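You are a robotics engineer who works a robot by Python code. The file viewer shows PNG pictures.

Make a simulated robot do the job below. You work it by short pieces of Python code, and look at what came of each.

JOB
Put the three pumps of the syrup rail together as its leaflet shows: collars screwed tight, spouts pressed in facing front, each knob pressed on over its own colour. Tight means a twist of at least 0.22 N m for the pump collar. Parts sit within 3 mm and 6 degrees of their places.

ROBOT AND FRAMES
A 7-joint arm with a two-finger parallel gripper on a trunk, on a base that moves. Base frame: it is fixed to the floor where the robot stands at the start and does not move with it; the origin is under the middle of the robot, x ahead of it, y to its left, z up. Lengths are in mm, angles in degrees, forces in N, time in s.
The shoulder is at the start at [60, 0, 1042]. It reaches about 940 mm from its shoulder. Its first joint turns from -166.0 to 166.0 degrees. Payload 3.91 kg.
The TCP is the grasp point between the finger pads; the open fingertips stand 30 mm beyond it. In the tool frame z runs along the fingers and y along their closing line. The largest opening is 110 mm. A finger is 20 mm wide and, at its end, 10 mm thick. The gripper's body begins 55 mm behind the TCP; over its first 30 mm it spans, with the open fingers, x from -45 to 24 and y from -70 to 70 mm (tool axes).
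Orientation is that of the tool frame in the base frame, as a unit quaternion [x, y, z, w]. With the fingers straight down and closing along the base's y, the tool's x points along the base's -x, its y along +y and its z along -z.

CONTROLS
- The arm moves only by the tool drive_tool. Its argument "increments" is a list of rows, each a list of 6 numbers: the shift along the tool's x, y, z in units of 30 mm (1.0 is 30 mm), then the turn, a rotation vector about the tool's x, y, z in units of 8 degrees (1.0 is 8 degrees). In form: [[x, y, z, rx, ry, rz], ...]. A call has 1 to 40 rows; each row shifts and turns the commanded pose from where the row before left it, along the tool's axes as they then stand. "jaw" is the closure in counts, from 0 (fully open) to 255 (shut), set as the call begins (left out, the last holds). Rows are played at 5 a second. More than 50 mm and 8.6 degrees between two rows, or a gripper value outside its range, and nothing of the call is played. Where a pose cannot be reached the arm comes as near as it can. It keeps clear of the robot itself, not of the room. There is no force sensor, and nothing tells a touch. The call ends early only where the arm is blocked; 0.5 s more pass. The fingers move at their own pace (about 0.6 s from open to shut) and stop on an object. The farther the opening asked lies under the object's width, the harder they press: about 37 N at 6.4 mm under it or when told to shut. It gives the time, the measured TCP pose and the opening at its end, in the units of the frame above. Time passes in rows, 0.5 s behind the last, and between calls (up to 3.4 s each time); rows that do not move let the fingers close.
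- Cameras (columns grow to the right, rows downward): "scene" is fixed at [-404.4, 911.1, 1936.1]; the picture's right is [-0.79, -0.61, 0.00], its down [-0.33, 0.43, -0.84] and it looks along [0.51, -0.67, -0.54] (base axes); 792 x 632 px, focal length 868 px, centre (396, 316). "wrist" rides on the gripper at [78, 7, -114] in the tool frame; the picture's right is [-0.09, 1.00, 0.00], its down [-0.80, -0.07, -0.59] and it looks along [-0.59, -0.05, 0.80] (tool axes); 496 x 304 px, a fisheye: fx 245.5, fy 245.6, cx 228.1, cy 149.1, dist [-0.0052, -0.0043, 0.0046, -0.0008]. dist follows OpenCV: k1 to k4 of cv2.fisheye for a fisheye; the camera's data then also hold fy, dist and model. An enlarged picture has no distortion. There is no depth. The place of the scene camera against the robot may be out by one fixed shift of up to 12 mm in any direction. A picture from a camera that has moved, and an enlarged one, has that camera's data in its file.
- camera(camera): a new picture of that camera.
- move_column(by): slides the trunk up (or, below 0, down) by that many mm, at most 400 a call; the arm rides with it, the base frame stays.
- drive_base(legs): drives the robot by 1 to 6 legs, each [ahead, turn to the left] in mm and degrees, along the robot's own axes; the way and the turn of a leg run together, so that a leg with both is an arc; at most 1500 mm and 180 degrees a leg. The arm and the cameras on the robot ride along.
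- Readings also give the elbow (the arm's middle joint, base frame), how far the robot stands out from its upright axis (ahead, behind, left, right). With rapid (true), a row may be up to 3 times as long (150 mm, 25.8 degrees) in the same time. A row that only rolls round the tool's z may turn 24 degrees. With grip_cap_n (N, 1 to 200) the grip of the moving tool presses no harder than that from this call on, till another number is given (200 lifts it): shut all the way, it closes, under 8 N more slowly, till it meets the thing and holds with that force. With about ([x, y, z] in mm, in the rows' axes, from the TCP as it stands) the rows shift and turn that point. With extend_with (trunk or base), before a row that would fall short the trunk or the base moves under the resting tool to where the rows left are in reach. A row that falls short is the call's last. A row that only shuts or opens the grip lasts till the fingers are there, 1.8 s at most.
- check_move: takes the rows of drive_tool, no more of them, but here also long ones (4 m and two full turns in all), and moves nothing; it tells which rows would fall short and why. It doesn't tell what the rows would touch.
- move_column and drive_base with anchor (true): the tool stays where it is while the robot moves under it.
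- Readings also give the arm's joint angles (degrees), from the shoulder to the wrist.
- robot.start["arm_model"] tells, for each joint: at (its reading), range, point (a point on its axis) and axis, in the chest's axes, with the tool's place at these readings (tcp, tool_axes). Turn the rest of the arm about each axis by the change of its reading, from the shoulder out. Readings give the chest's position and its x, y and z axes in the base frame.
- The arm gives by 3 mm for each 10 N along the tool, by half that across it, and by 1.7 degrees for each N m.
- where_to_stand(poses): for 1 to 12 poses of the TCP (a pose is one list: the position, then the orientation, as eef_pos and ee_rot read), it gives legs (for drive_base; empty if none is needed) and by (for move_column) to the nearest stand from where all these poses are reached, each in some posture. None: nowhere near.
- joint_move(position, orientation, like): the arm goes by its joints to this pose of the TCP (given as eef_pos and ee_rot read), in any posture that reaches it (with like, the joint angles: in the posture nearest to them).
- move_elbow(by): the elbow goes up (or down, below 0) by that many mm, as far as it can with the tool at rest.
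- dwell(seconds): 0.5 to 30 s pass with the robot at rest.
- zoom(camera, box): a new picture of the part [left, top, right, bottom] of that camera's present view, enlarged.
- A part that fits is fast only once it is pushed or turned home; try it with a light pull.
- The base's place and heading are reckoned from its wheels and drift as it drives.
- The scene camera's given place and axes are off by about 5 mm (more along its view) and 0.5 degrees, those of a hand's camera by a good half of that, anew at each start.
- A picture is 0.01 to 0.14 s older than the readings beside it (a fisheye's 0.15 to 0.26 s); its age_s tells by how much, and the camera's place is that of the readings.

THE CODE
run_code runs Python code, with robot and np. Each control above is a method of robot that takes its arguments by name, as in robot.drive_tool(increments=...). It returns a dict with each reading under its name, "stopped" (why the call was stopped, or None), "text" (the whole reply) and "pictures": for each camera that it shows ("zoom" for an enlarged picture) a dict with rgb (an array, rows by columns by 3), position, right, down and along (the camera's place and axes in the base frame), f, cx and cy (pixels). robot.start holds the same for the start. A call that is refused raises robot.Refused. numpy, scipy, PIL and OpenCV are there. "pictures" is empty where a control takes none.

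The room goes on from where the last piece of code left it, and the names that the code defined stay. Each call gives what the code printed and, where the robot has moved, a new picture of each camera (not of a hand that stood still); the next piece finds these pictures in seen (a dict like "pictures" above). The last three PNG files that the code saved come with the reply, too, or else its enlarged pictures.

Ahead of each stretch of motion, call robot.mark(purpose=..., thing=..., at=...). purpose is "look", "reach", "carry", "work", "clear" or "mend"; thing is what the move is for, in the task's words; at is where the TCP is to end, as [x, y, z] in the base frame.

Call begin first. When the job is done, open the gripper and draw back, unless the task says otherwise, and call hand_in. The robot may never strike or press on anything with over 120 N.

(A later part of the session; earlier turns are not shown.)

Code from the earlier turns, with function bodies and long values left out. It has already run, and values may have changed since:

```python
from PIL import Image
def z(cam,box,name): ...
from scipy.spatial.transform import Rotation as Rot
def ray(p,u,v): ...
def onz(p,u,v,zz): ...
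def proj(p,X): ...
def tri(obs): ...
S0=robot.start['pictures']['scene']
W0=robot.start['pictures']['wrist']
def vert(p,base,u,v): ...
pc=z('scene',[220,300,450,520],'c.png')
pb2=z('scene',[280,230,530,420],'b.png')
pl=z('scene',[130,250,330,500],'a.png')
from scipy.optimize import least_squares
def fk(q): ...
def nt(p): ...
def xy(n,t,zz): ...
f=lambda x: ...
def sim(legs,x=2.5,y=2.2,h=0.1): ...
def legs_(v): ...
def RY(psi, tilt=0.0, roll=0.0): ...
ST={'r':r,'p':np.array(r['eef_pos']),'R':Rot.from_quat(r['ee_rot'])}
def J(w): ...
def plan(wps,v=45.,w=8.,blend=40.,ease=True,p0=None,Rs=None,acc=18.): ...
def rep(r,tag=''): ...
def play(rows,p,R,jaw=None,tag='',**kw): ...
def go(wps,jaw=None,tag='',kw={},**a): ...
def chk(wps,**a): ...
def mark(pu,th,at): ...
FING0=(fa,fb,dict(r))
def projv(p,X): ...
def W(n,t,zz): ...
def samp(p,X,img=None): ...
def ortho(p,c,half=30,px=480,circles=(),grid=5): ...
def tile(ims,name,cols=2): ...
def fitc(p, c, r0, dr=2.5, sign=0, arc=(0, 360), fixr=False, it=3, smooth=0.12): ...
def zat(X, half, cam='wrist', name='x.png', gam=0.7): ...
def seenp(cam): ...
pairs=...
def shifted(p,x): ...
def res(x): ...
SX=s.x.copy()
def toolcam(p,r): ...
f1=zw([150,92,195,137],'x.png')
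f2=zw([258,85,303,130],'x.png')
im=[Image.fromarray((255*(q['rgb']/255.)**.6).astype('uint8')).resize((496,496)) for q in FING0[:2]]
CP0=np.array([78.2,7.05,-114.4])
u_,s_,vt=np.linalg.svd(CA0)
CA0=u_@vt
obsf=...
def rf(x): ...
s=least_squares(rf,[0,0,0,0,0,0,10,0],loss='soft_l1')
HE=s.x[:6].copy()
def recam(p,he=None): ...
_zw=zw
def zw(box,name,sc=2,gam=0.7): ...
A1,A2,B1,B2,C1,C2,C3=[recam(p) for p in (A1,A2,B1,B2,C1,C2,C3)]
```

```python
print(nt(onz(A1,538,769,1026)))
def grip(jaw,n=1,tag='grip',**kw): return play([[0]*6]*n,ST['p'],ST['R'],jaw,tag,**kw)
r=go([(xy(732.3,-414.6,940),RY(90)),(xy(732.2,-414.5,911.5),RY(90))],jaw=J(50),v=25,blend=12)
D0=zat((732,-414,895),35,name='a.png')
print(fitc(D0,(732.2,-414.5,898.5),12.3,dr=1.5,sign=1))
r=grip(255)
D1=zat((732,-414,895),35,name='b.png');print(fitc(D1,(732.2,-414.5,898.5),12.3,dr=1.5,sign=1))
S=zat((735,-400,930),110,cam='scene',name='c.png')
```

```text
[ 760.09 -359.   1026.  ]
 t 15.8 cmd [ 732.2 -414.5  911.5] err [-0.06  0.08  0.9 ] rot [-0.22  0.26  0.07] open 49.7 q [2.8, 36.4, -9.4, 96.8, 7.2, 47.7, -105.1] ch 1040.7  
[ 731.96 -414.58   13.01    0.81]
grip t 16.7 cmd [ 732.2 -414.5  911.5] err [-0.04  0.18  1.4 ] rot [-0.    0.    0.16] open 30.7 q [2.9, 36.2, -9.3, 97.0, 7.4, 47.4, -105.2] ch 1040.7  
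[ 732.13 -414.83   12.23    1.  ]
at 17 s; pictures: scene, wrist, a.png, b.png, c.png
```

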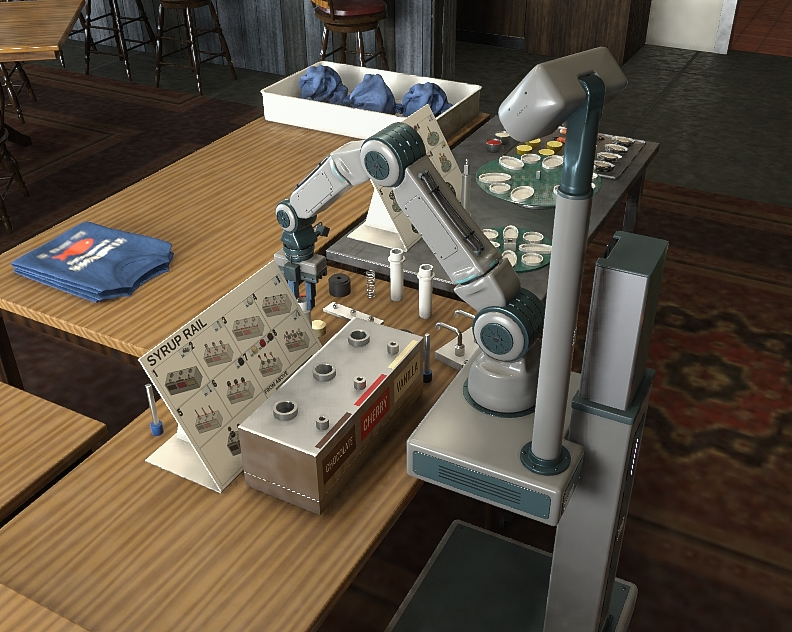

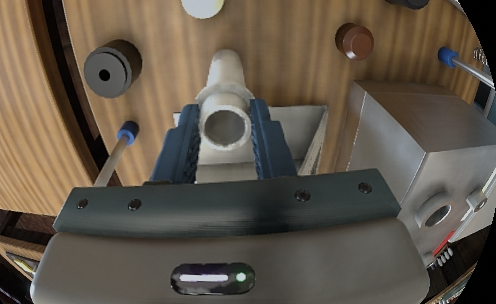

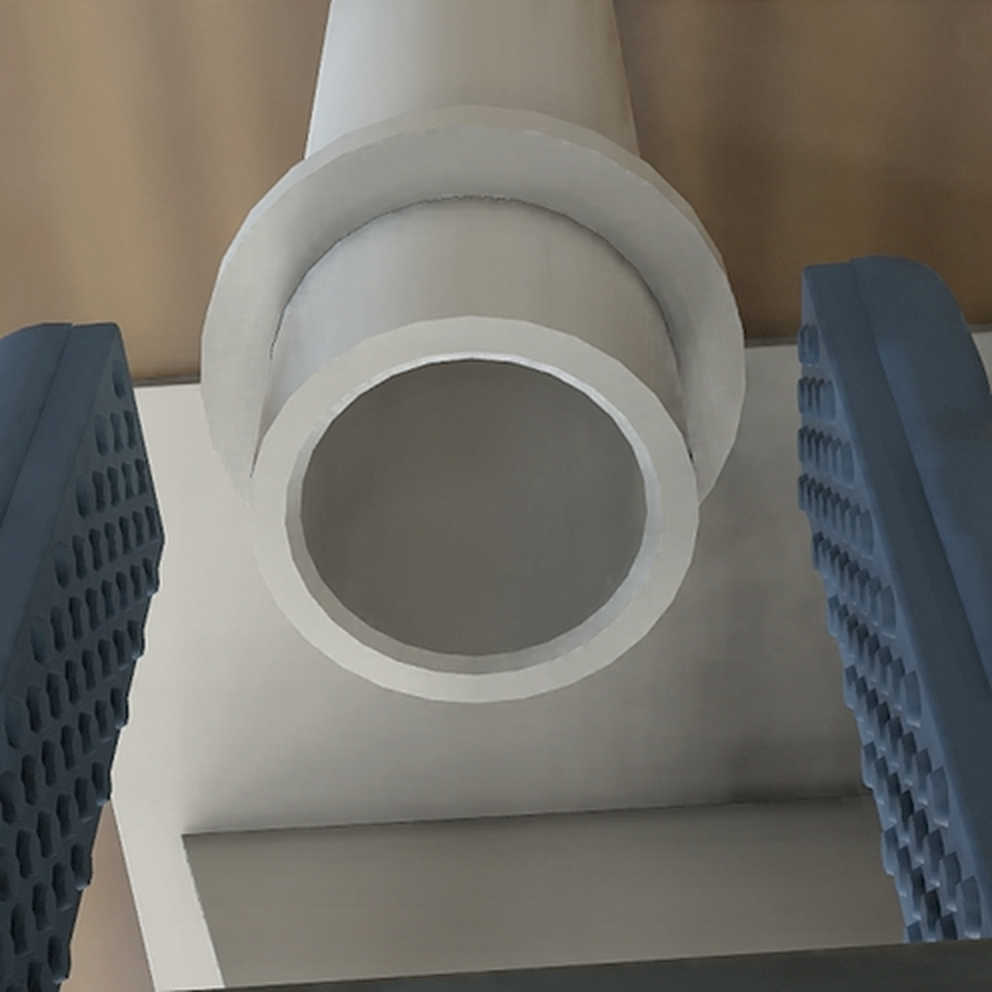

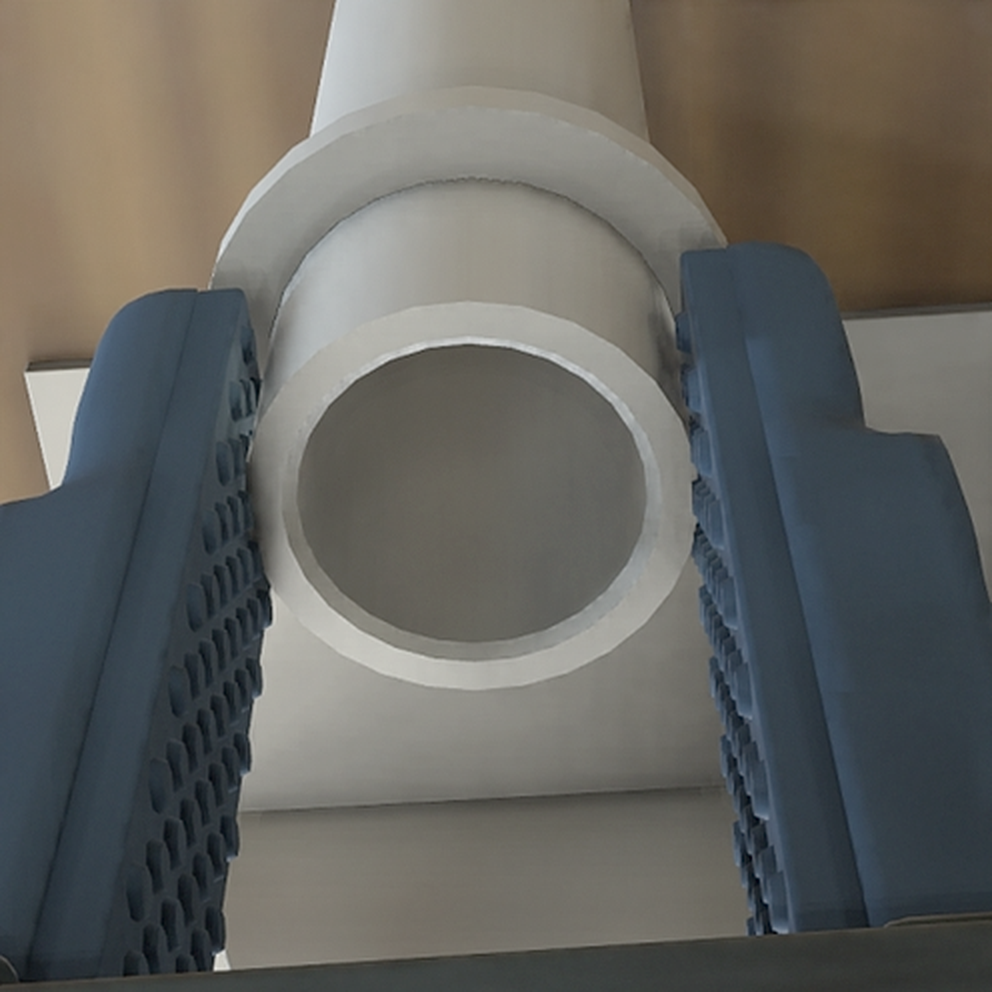

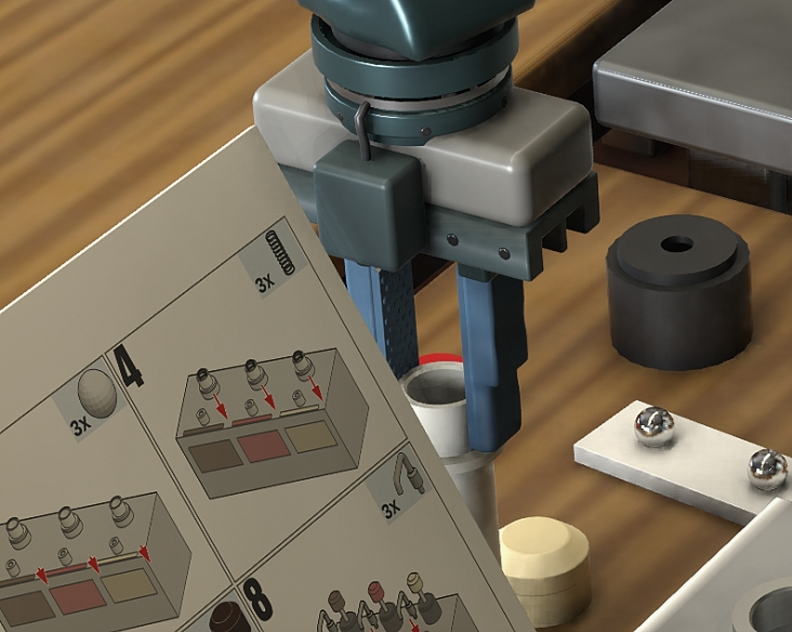

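```python
mark('carry','pump barrel',xy(527,-315,958))
r=go([(xy(730,-419,1000),RY(90)),(xy(660,-415,1100),RY(90)),(xy(527,-315,1100),RY(90)),(xy(527,-315,1078),RY(90))],blend=50)
E1=zat((527,-315,925),35,name='a.png');E2=zat((527,-180,922),35,name='b.png');S=zat((533,-322,960),70,cam='scene',name='c.png')
E3=zat((527,-315,1065),35,name='x.png')
Image.fromarray(E1['rgb']).save('a.png');Image.fromarray(E2['rgb']).save('b.png');Image.fromarray(S['rgb']).save('c.png')
```

```text
t 19.4 cmd [ 527. -315. 1078.] err [1.11 1.54 0.1 ] rot [-0.07  0.09  0.16] open 30.7 q [-5.8, -5.6, -3.3, 125.3, -0.4, 60.4, -87.1] ch 1040.7
at 19 s; pictures: scene, wrist, a.png, b.png, c.png
```

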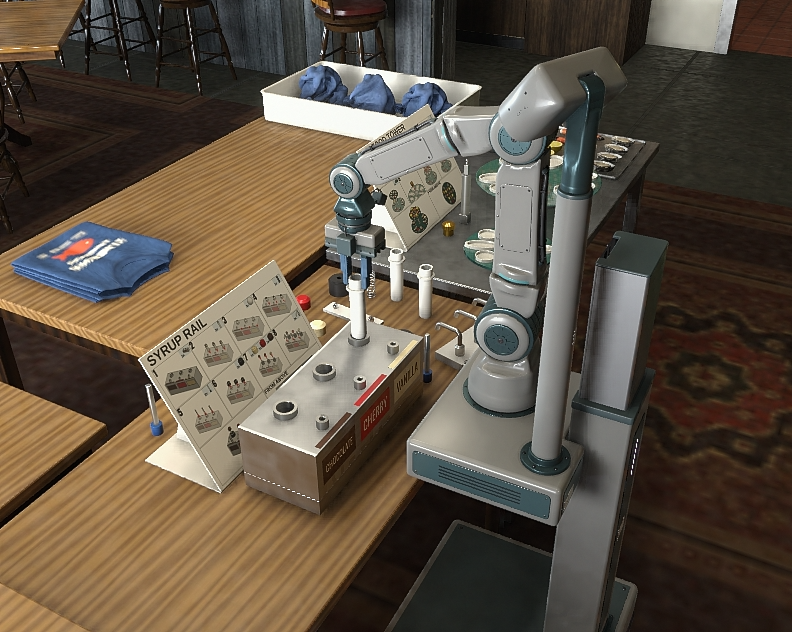

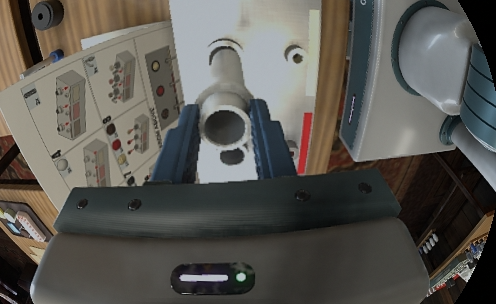

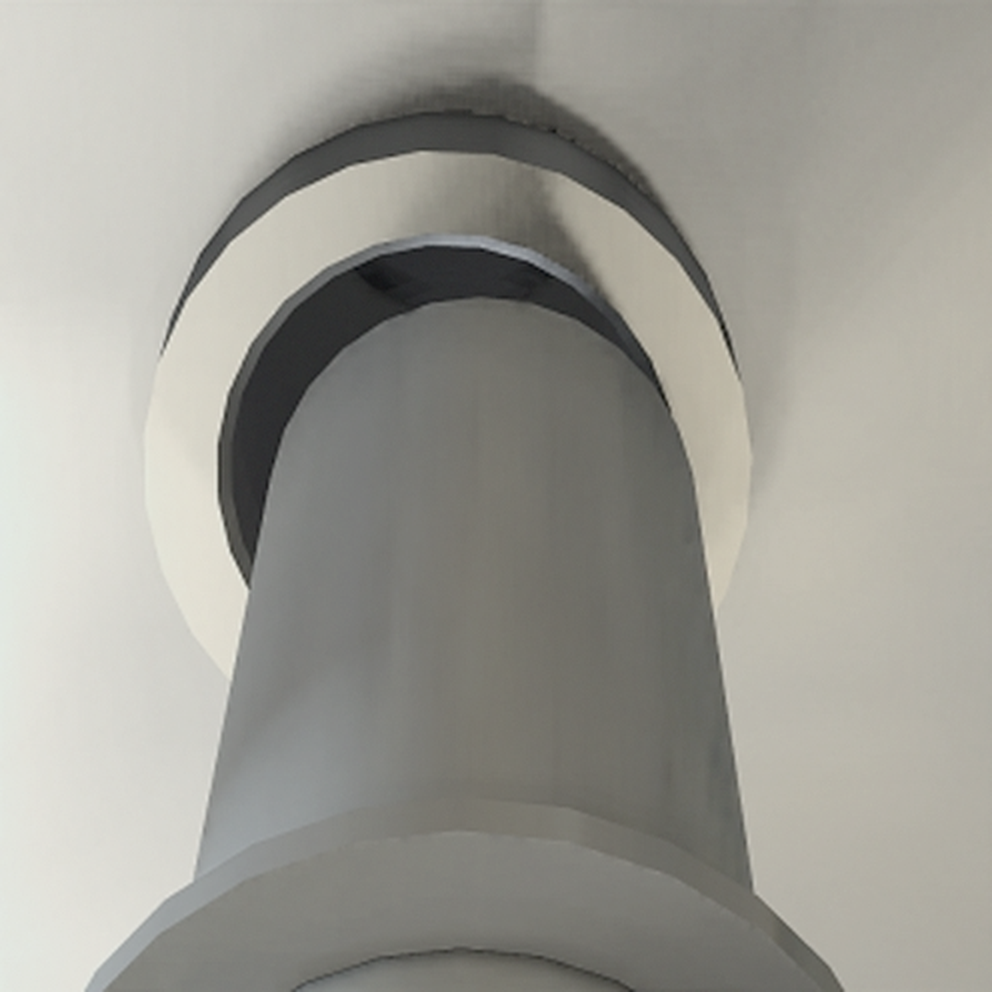

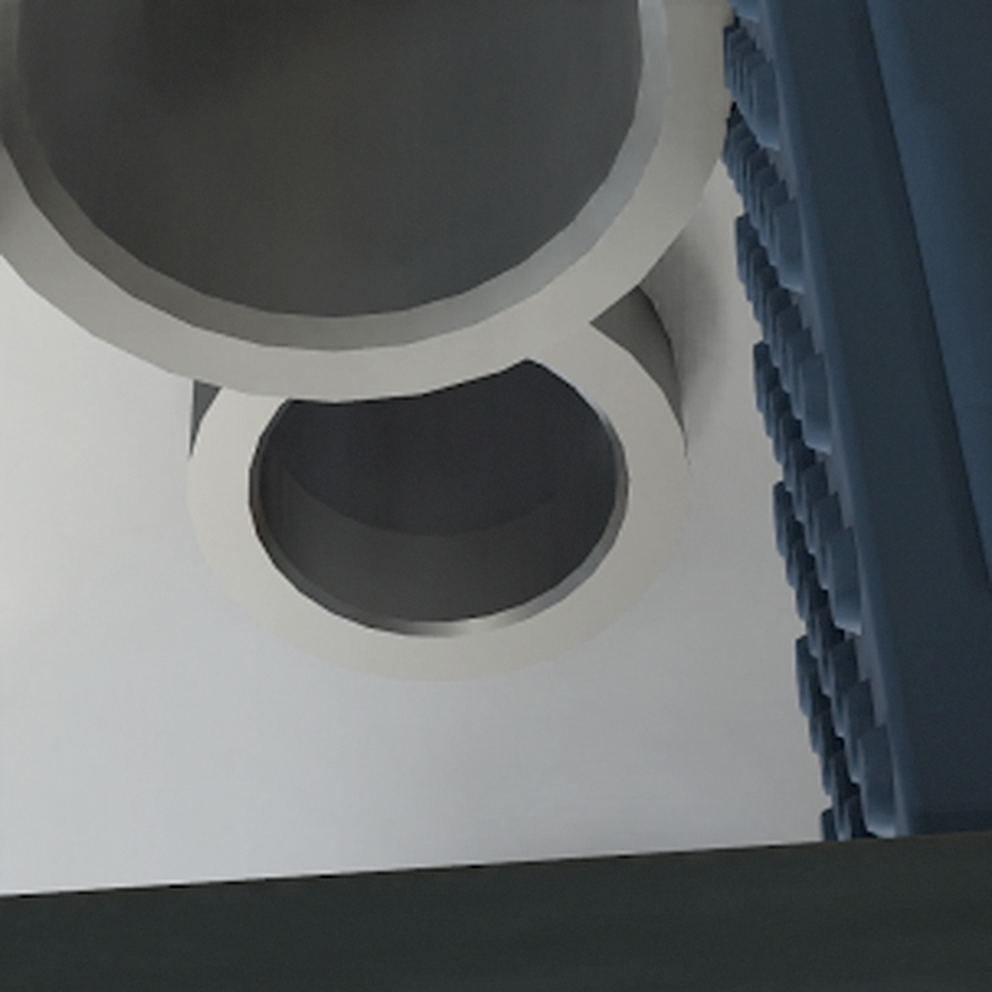

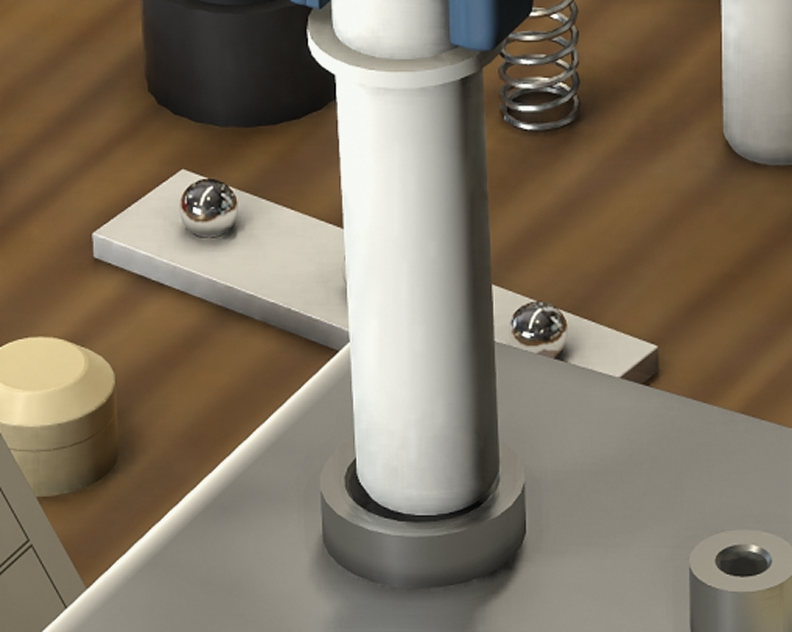

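```python
def camerr(p): return nt(p['raw']['position']-p['Rt'].apply(CP0)-p['cmd'][0])
for p in (A1,C1,D0,D1,E1): print(camerr(p),nt(np.array(p['rd']['eef_pos'])-p['cmd'][0]))
for zz in (920,922,924):
    print(zz,fitc(E1,nt(onz(E1,449,458,zz)),22.5,dr=1,sign=-1,arc=(200,340)),fitc(E1,nt(onz(E1,449,458,zz)),17,dr=1,sign=1,arc=(-10,290-360+360)),fitc(E2,nt(onz(E2,438,487,zz)),17,dr=1,sign=1))
    print('   ',fitc(B2,nt(onz(B2,525,699,zz)),17.3,dr=1,sign=1,arc=(-110,130)),fitc(C2,nt(onz(C2,405,460,zz)),17.3,dr=1,sign=1,arc=(-110,130)))
print(fitc(E3,(527,-315.2,1065),12.2,dr=1.5,sign=1))
tile([ortho(E1,(527,-315,922),px=700,half=26),ortho(E1,(527,-315,933),px=700,half=26)],'a.png')
```

```text
[ 0.9  -1.42  0.14] [ 0.82 -1.38  0.5 ]
[ 0.18 -0.92 -0.4 ] [ 0.5  -0.87 -0.3 ]
[ 0.04 -0.32 -0.24] [-0.06  0.08  0.9 ]
[-0.42 -2.13 -0.23] [-0.04  0.18  1.4 ]
[-0.15  0.14  0.27] [1.11 1.54 0.1 ]
920 [ 528.64 -316.32   23.19    1.  ] [ 528.16 -317.08   17.05    0.83] [ 530.35 -180.02   17.49    0.89]
    [ 525.29 -313.42   17.41    0.96] [ 525.04 -310.96   17.63    0.97]
922 [ 528.57 -316.86   23.03    1.  ] [ 528.1  -317.64   16.91    0.82] [ 530.22 -181.63   17.41    0.91]
    [ 526.86 -314.76   17.3     0.96] [ 527.63 -313.36   17.4     0.97]
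924 [ 528.5  -317.41   22.86    1.  ] [ 528.63 -318.     17.26    0.77] [ 530.13 -183.19   17.28    0.91]
    [ 528.43 -316.1    17.18    0.96] [ 530.22 -315.75   17.18    0.97]
[ 526.92 -315.29   12.23    1.  ]
at 19 s; pictures: a.png
```

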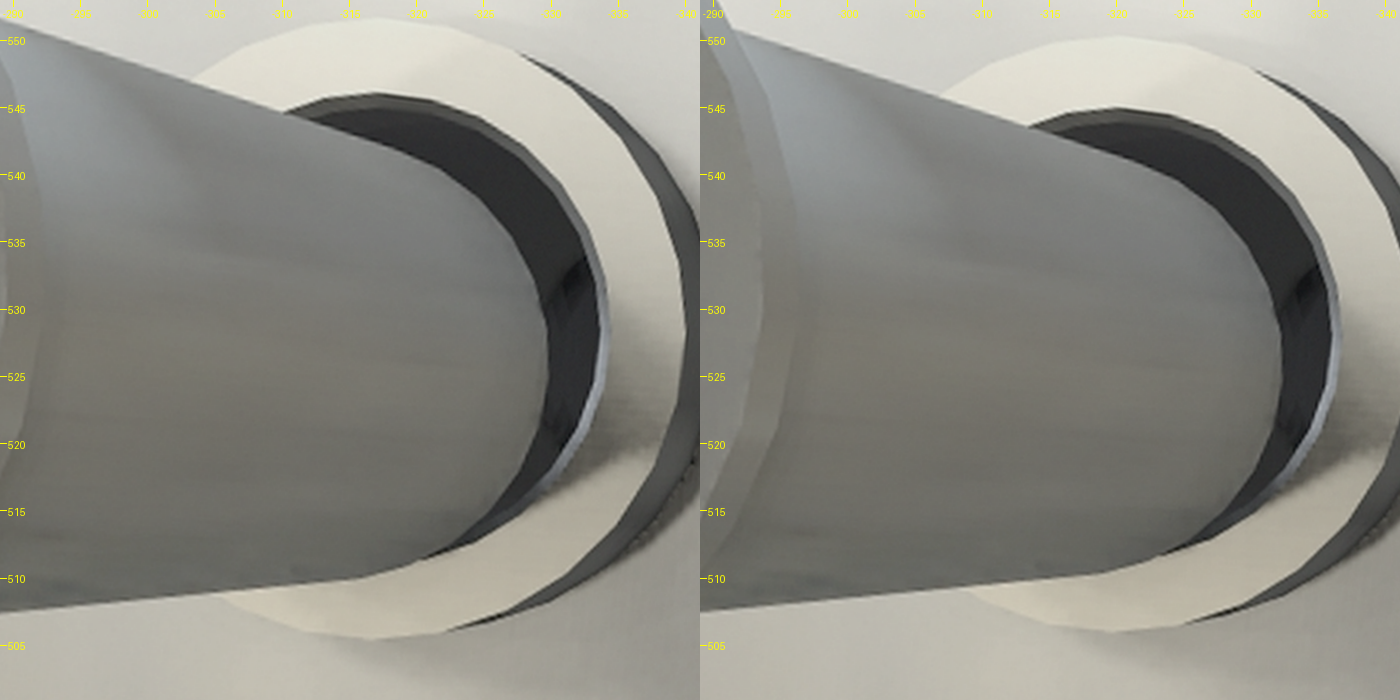

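```python
print(fitc(E1,(526,-316.6,933),15.6,dr=1,sign=0,arc=(200,350)))
r=go([(xy(529.4,-315.5,1073),RY(90)),(xy(529.4,-315.5,1058),RY(90))],v=8,blend=2)
F1=zat((528.5,-317,925),35,name='a.png');S=zat((533,-322,960),70,cam='scene',name='b.png')
```

```text
[ 525.93 -316.41   15.84    0.96]
 t 20.4 cmd [ 529.4 -315.5 1058. ] err [1.12 0.72 0.  ] rot [0.01 0.16 0.07] open 30.7 q [-5.7, -3.7, -3.5, 127.0, -0.3, 56.8, -87.4] ch 1040.7
at 20 s; pictures: scene, wrist, a.png, b.png
```

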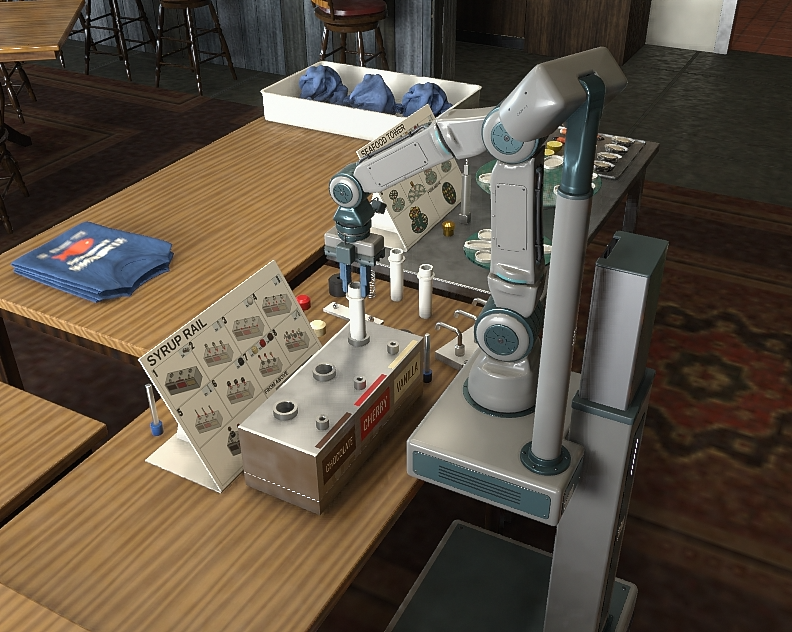

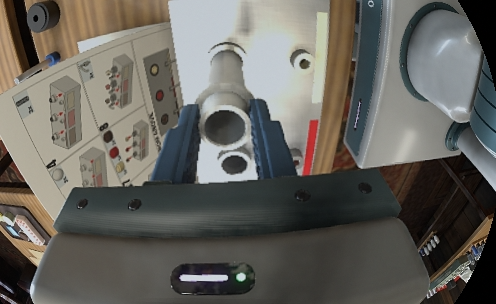

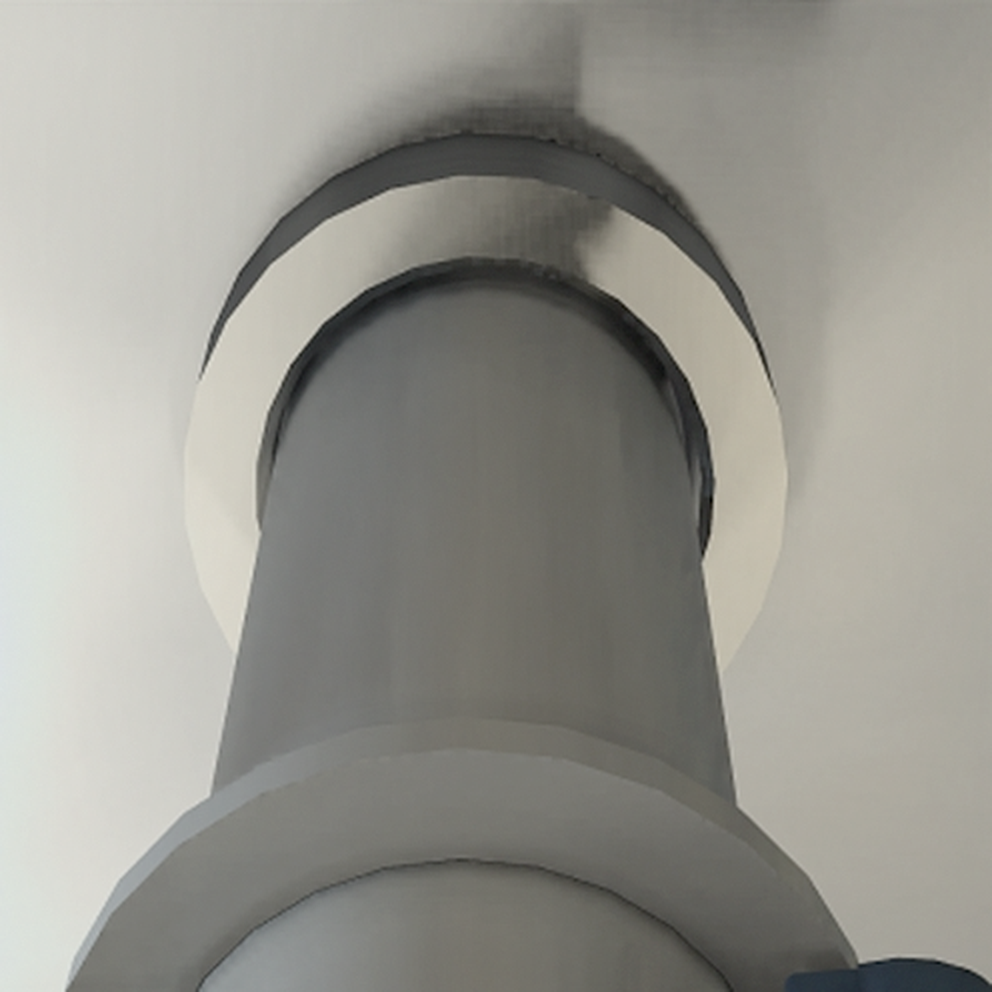

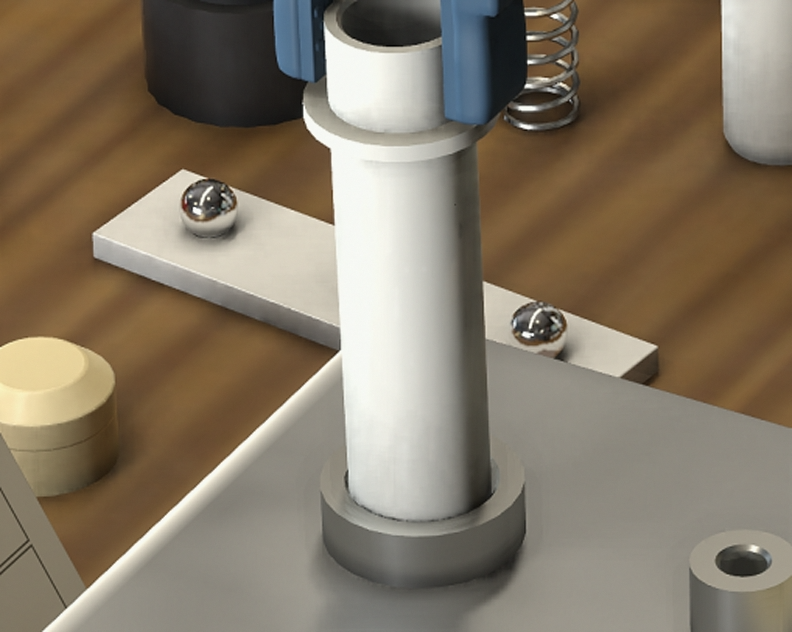

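```python
r=go([(xy(528.8,-316.5,968),RY(90),30),(xy(528.7,-316.6,956),RY(90),6)],blend=2)
G1=zat((528.5,-317,935),35,name='a.png');S=zat((533,-322,945),50,cam='scene',name='b.png')
for zz in(922,924,926): print(fitc(G1,(528.5,-317,zz),23,dr=1,sign=0,arc=(220,320)))
print(fitc(G1,(528.5,-317,956-13),12.2,dr=1.5,sign=1))
```

```text
t 21.9 cmd [ 528.7 -316.6  956. ] err [ 0.05 -0.92  4.1 ] rot [-0.01 -0.16  0.07] open 30.7 q [-5.1, 6.1, -3.6, 135.4, 0.6, 38.4, -88.8] ch 1042.6  
[ 527.69 -315.77   23.2     0.9 ]
[ 528.43 -318.8    20.81    1.  ]
[ 528.32 -319.87   20.48    1.  ]
[ 528.66 -316.84   12.26    1.  ]
at 22 s; pictures: scene, wrist, a.png, b.png
```

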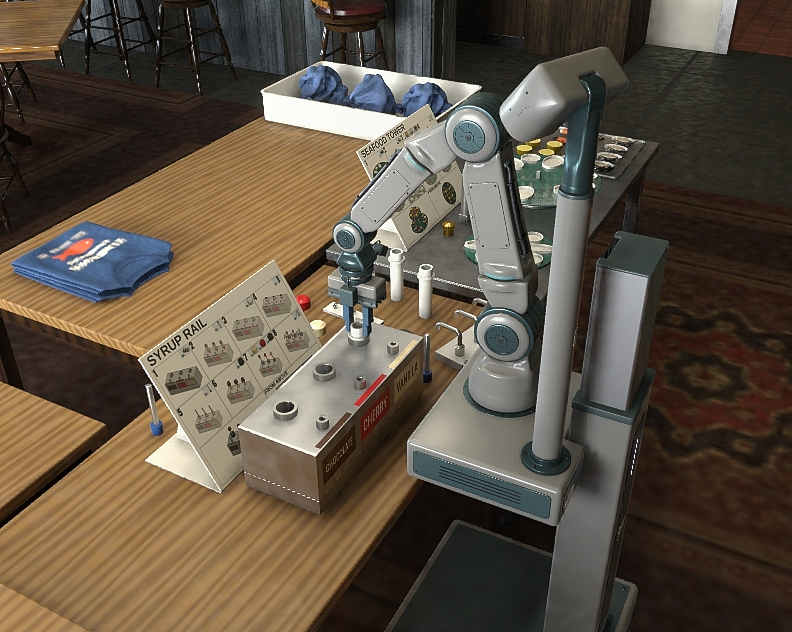

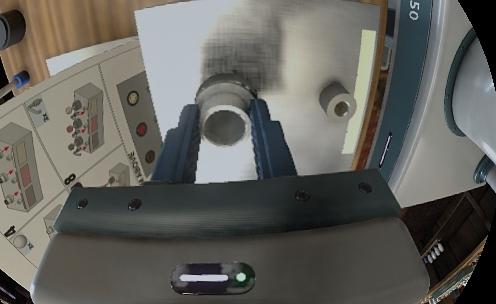

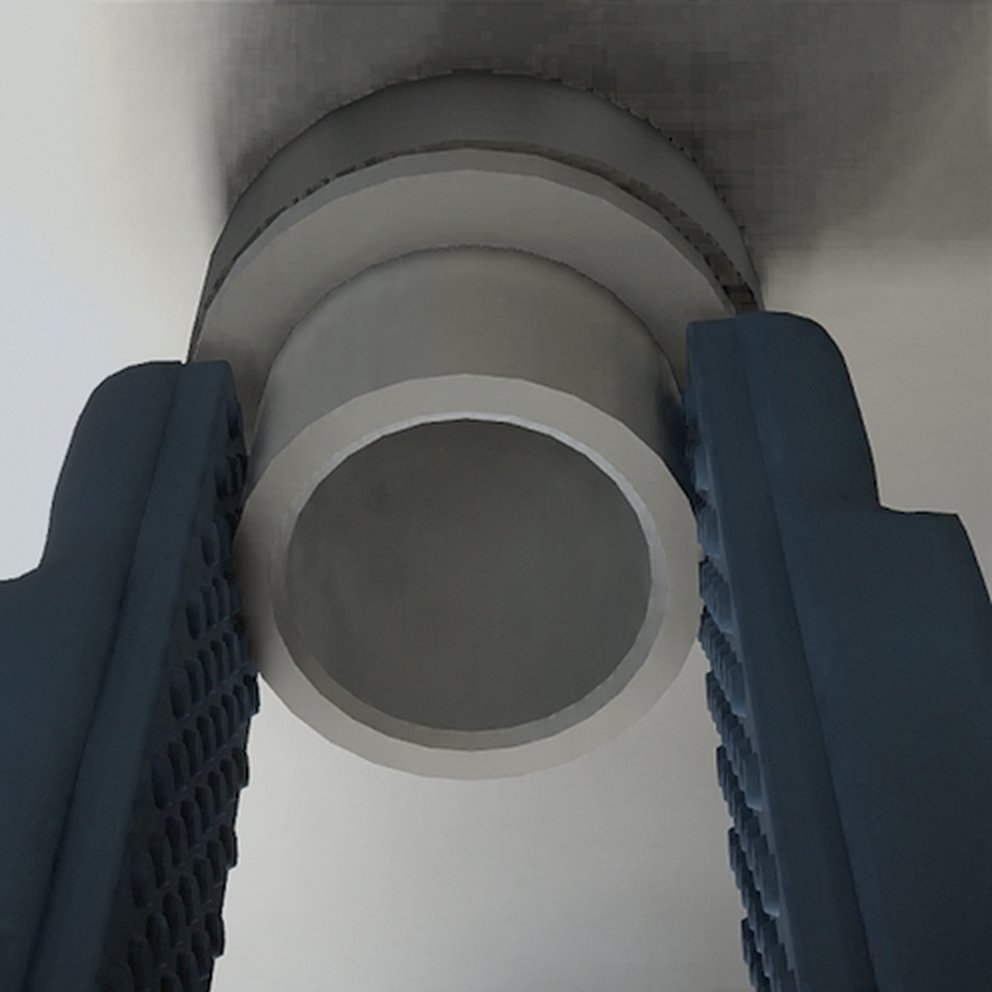

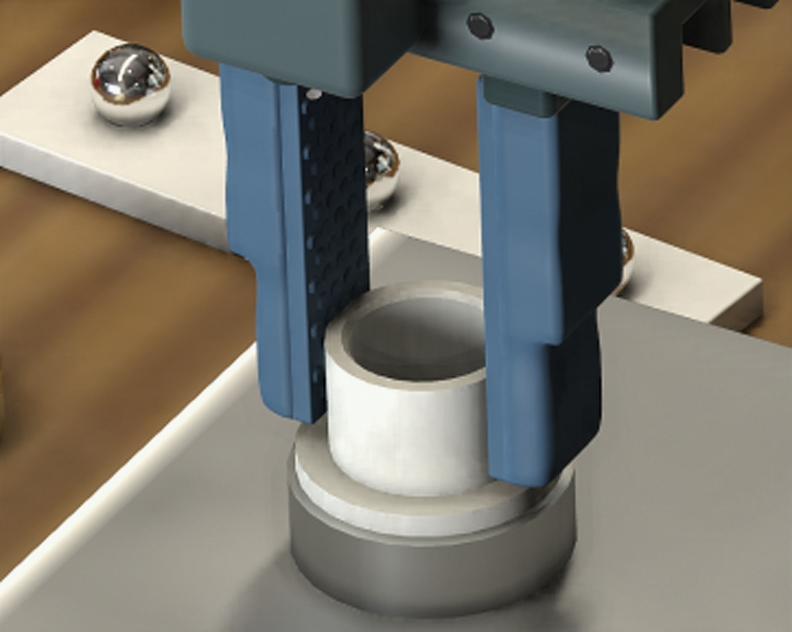

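```python
mark('work','pump barrel',xy(528.7,-316.6,962))
r=go([(xy(528.7,-316.6,962.5),RY(90),4)])
G2=zat((528.5,-317,935),35,name='a.png');S2=zat((533,-322,945),50,cam='scene',name='b.png')
```

```text
t 22.8 cmd [ 528.7 -316.6  962.5] err [2.23 0.03 0.9 ] rot [-0.16  0.01  0.16] open 30.7 q [-5.1, 5.8, -3.6, 135.2, 0.5, 39.1, -88.6] ch 1042.4
at 23 s; pictures: scene, wrist, a.png, b.png
```

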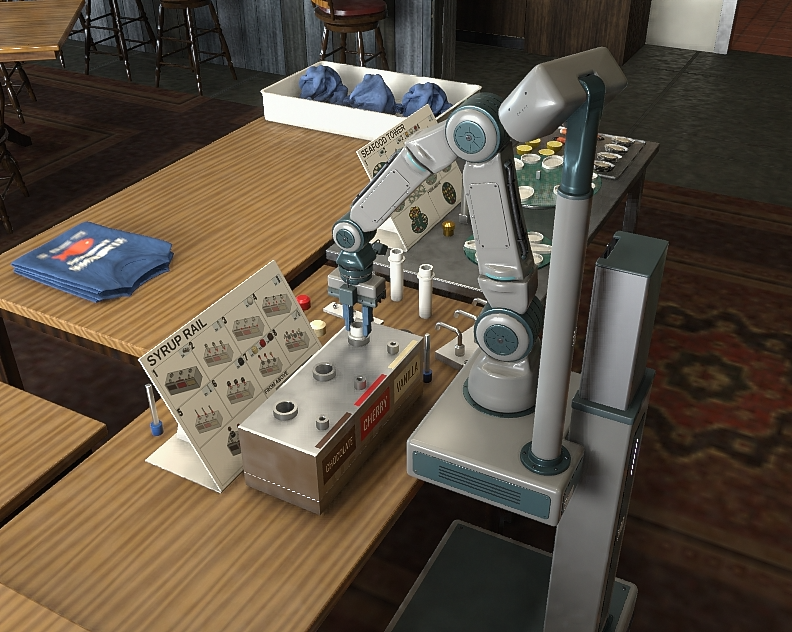

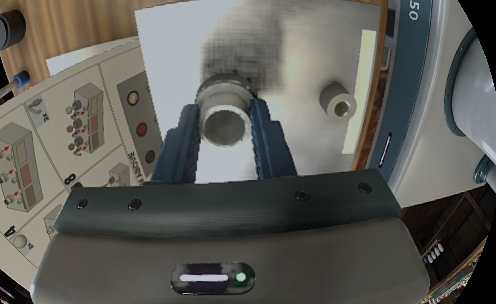

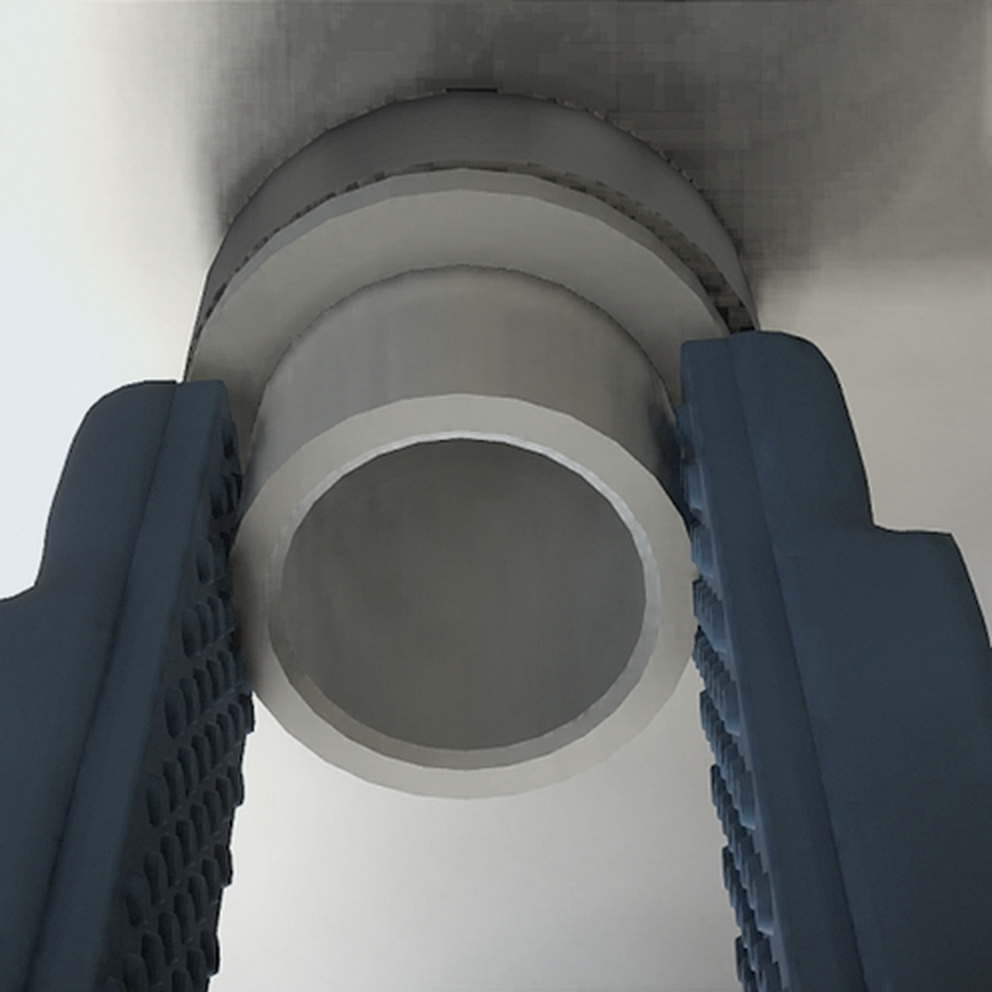

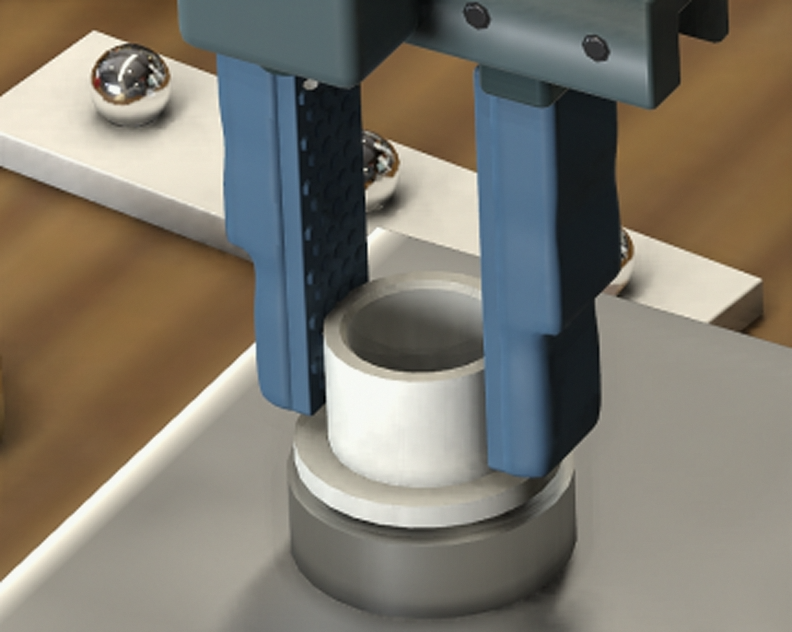

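```python
mark('carry','pump barrel',xy(528.7,-316.6,959))
r=go([(xy(528.7,-316.6,959),RY(90),4)])
mark('clear','pump barrel',xy(528.7,-316.6,1000))
r=grip(J(56))
H1=zat((528.5,-317,935),35,name='a.png');print(fitc(H1,(528.5,-317,947),12.2,dr=1.5,sign=1))
known=[((732.2,-414.5,898.5),(pb2,74,236)),((528.4,-316.7,923),(pc,464,101)),((530.2,-182.4,923),(pc,364,198)),((760.1,-359,1026),(pl,508,24))]
def res2(x):
    o=[]
    for X,b in known:
        p=shifted(b[0],x);o+=list((proj(p,xy(*X))-b[1:])*1800/p['f']/0.7)
    for a,b in pairs:
        o1,d1=ray(recam(a[0]),a[1],a[2]);o2,d2=ray(shifted(b[0],x),b[1],b[2]);c=np.cross(d1,d2);o.append((o1-o2)@c/np.linalg.norm(c))
    return np.r_[o,x[:3]/10,x[3:6]/0.4,x[6]/1.]
s=least_squares(res2,SX,loss='soft_l1');SX=s.x.copy();print(s.x,s.fun)
def sc(p,u,v,zz): return nt(onz(shifted(p,SX),u,v,zz))
for a,b in pairs: print(nt(tri([(recam(a[0]),a[1],a[2]),(shifted(b[0],SX),b[1],b[2])])[0]))
print('barA',sc(pb2,370,83,898.5),sc(pb2,370,229,765),'barB',sc(pb2,463,133,898.5),sc(pb2,461,283,765),'s0',sc(pc,253,309,923))
for zz in (780,800): print('sea',sc(pb2,403,83,zz),sc(pb2,212,35,zz),sc(pb2,148,80,zz),sc(S0,466,220,zz),sc(S0,357,150,zz+262))
```

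```text
t 23.1 cmd [ 528.7 -316.6  959. ] err [0.54 0.21 2.  ] rot [-0.15  0.17  0.16] open 30.7 q [-5.1, 6.1, -3.6, 135.3, 0.5, 38.7, -88.6] ch 1042.6  
grip t 23.7 cmd [ 528.7 -316.6  959. ] err [0.57 0.41 0.  ] rot [-0.    0.    0.16] open 56.0 q [-5.1, 6.3, -3.6, 135.5, 0.6, 38.2, -88.7] ch 1042.5  
[ 528.68 -316.33   12.36    1.  ]
[-8.77 10.75  5.44  0.09 -0.38 -0.11 -0.05] [-0.45  1.3  -0.25  0.91  0.17 -0.22  1.11 -1.19 -0.19  0.19 -0.7  -2.19  0.45 -0.06  0.22 -0.09  0.58 -2.57  0.07 -0.64 -0.39  1.85  0.34  4.28
 -0.88  1.07  0.54  0.23 -0.94 -0.28 -0.05]
[ 732.57 -415.72  898.86]
[ 799.19 -678.33  802.88]
[ 529.01 -317.57  922.9 ]
[ 746.88 -489.92  785.58]
[ 760.27 -358.23 1025.23]
[ 705.3  -587.4   775.47]
[ 759.64 -593.61  775.97]
[ 649.99 -580.83  775.96]
[ 426.68 -437.08  884.41]
[ 582.26 -391.95  910.37]
[ 781.18 -615.78  767.94]
[ 786.03 -575.57  767.97]
[ 623.75 -597.38  768.6 ]
[ 444.03 -520.65  759.23]
[ 446.81 -316.85  928.32]
[ 715.55 -700.61  830.79]
barA [ 650.86 -719.04  898.5 ] [ 649.76 -715.36  765.  ] barB [ 549.75 -680.8   898.5 ] [ 547.35 -676.14  765.  ] s0 [529.44 -45.1  923.  ]
sea [ 727.79 -925.18  780.  ] [ 924.61 -926.66  780.  ] [ 931.09 -826.53  780.  ] [  661.96 -1180.16   780.  ] [ 894.   -947.81 1042.  ]
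sea [ 710.88 -892.42  800.  ] [ 904.31 -893.87  800.  ] [ 910.68 -795.47  800.  ] [  646.18 -1143.     800.  ] [ 868.47 -905.   1062.  ]
at 24 s; pictures: scene, wrist, a.png
```

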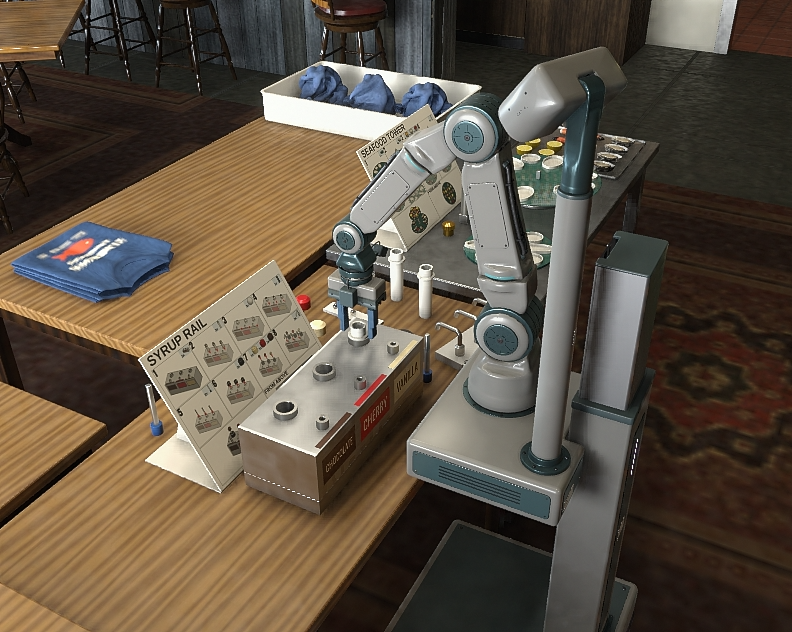

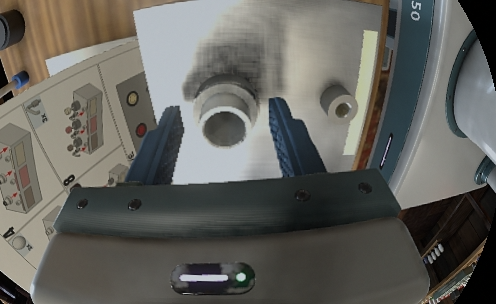

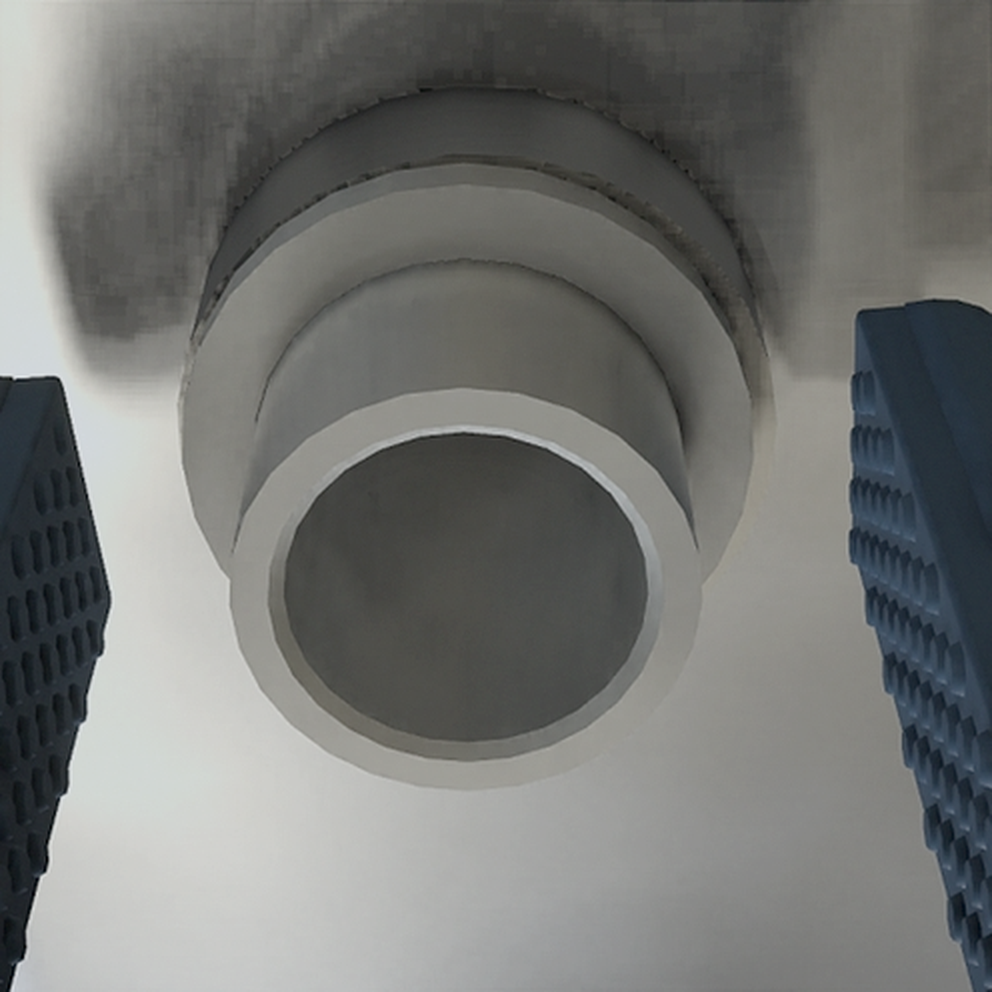

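```python
def hover_fit(X,r0,half=30,name='a.png',**kw):
    p=zat(X,half,name=name);f=fitc(p,X,r0,dr=kw.pop('dr',4),**kw);tile([ortho(p,X,half=half*0.8,px=600,circles=[f[:3]])],name);print('fit',f);return p,f
mark('reach','pump barrel',xy(549.5,-680.5,911.5))
r=go([(xy(528.7,-316.6,1005),RY(90)),(xy(549.5,-680.5,1000),RY(90)),(xy(549.5,-680.5,948),RY(90))],blend=30)
p,f=hover_fit((549.5,-680.5,898.5),12.3,sign=1)
pA=zat((651,-719,898.5),35,name='b.png')
```

```text
t 26.7 cmd [ 549.5 -680.5  948. ] err [ 0.84 -0.57  0.2 ] rot [-0.    0.    0.16] open 56.0 q [30.1, 29.0, -20.3, 104.7, 12.9, 48.6, -146.5] ch 1042.0  
fit [ 546.64 -676.07   12.69    0.59]
at 27 s; pictures: scene, wrist, a.png, b.png
```

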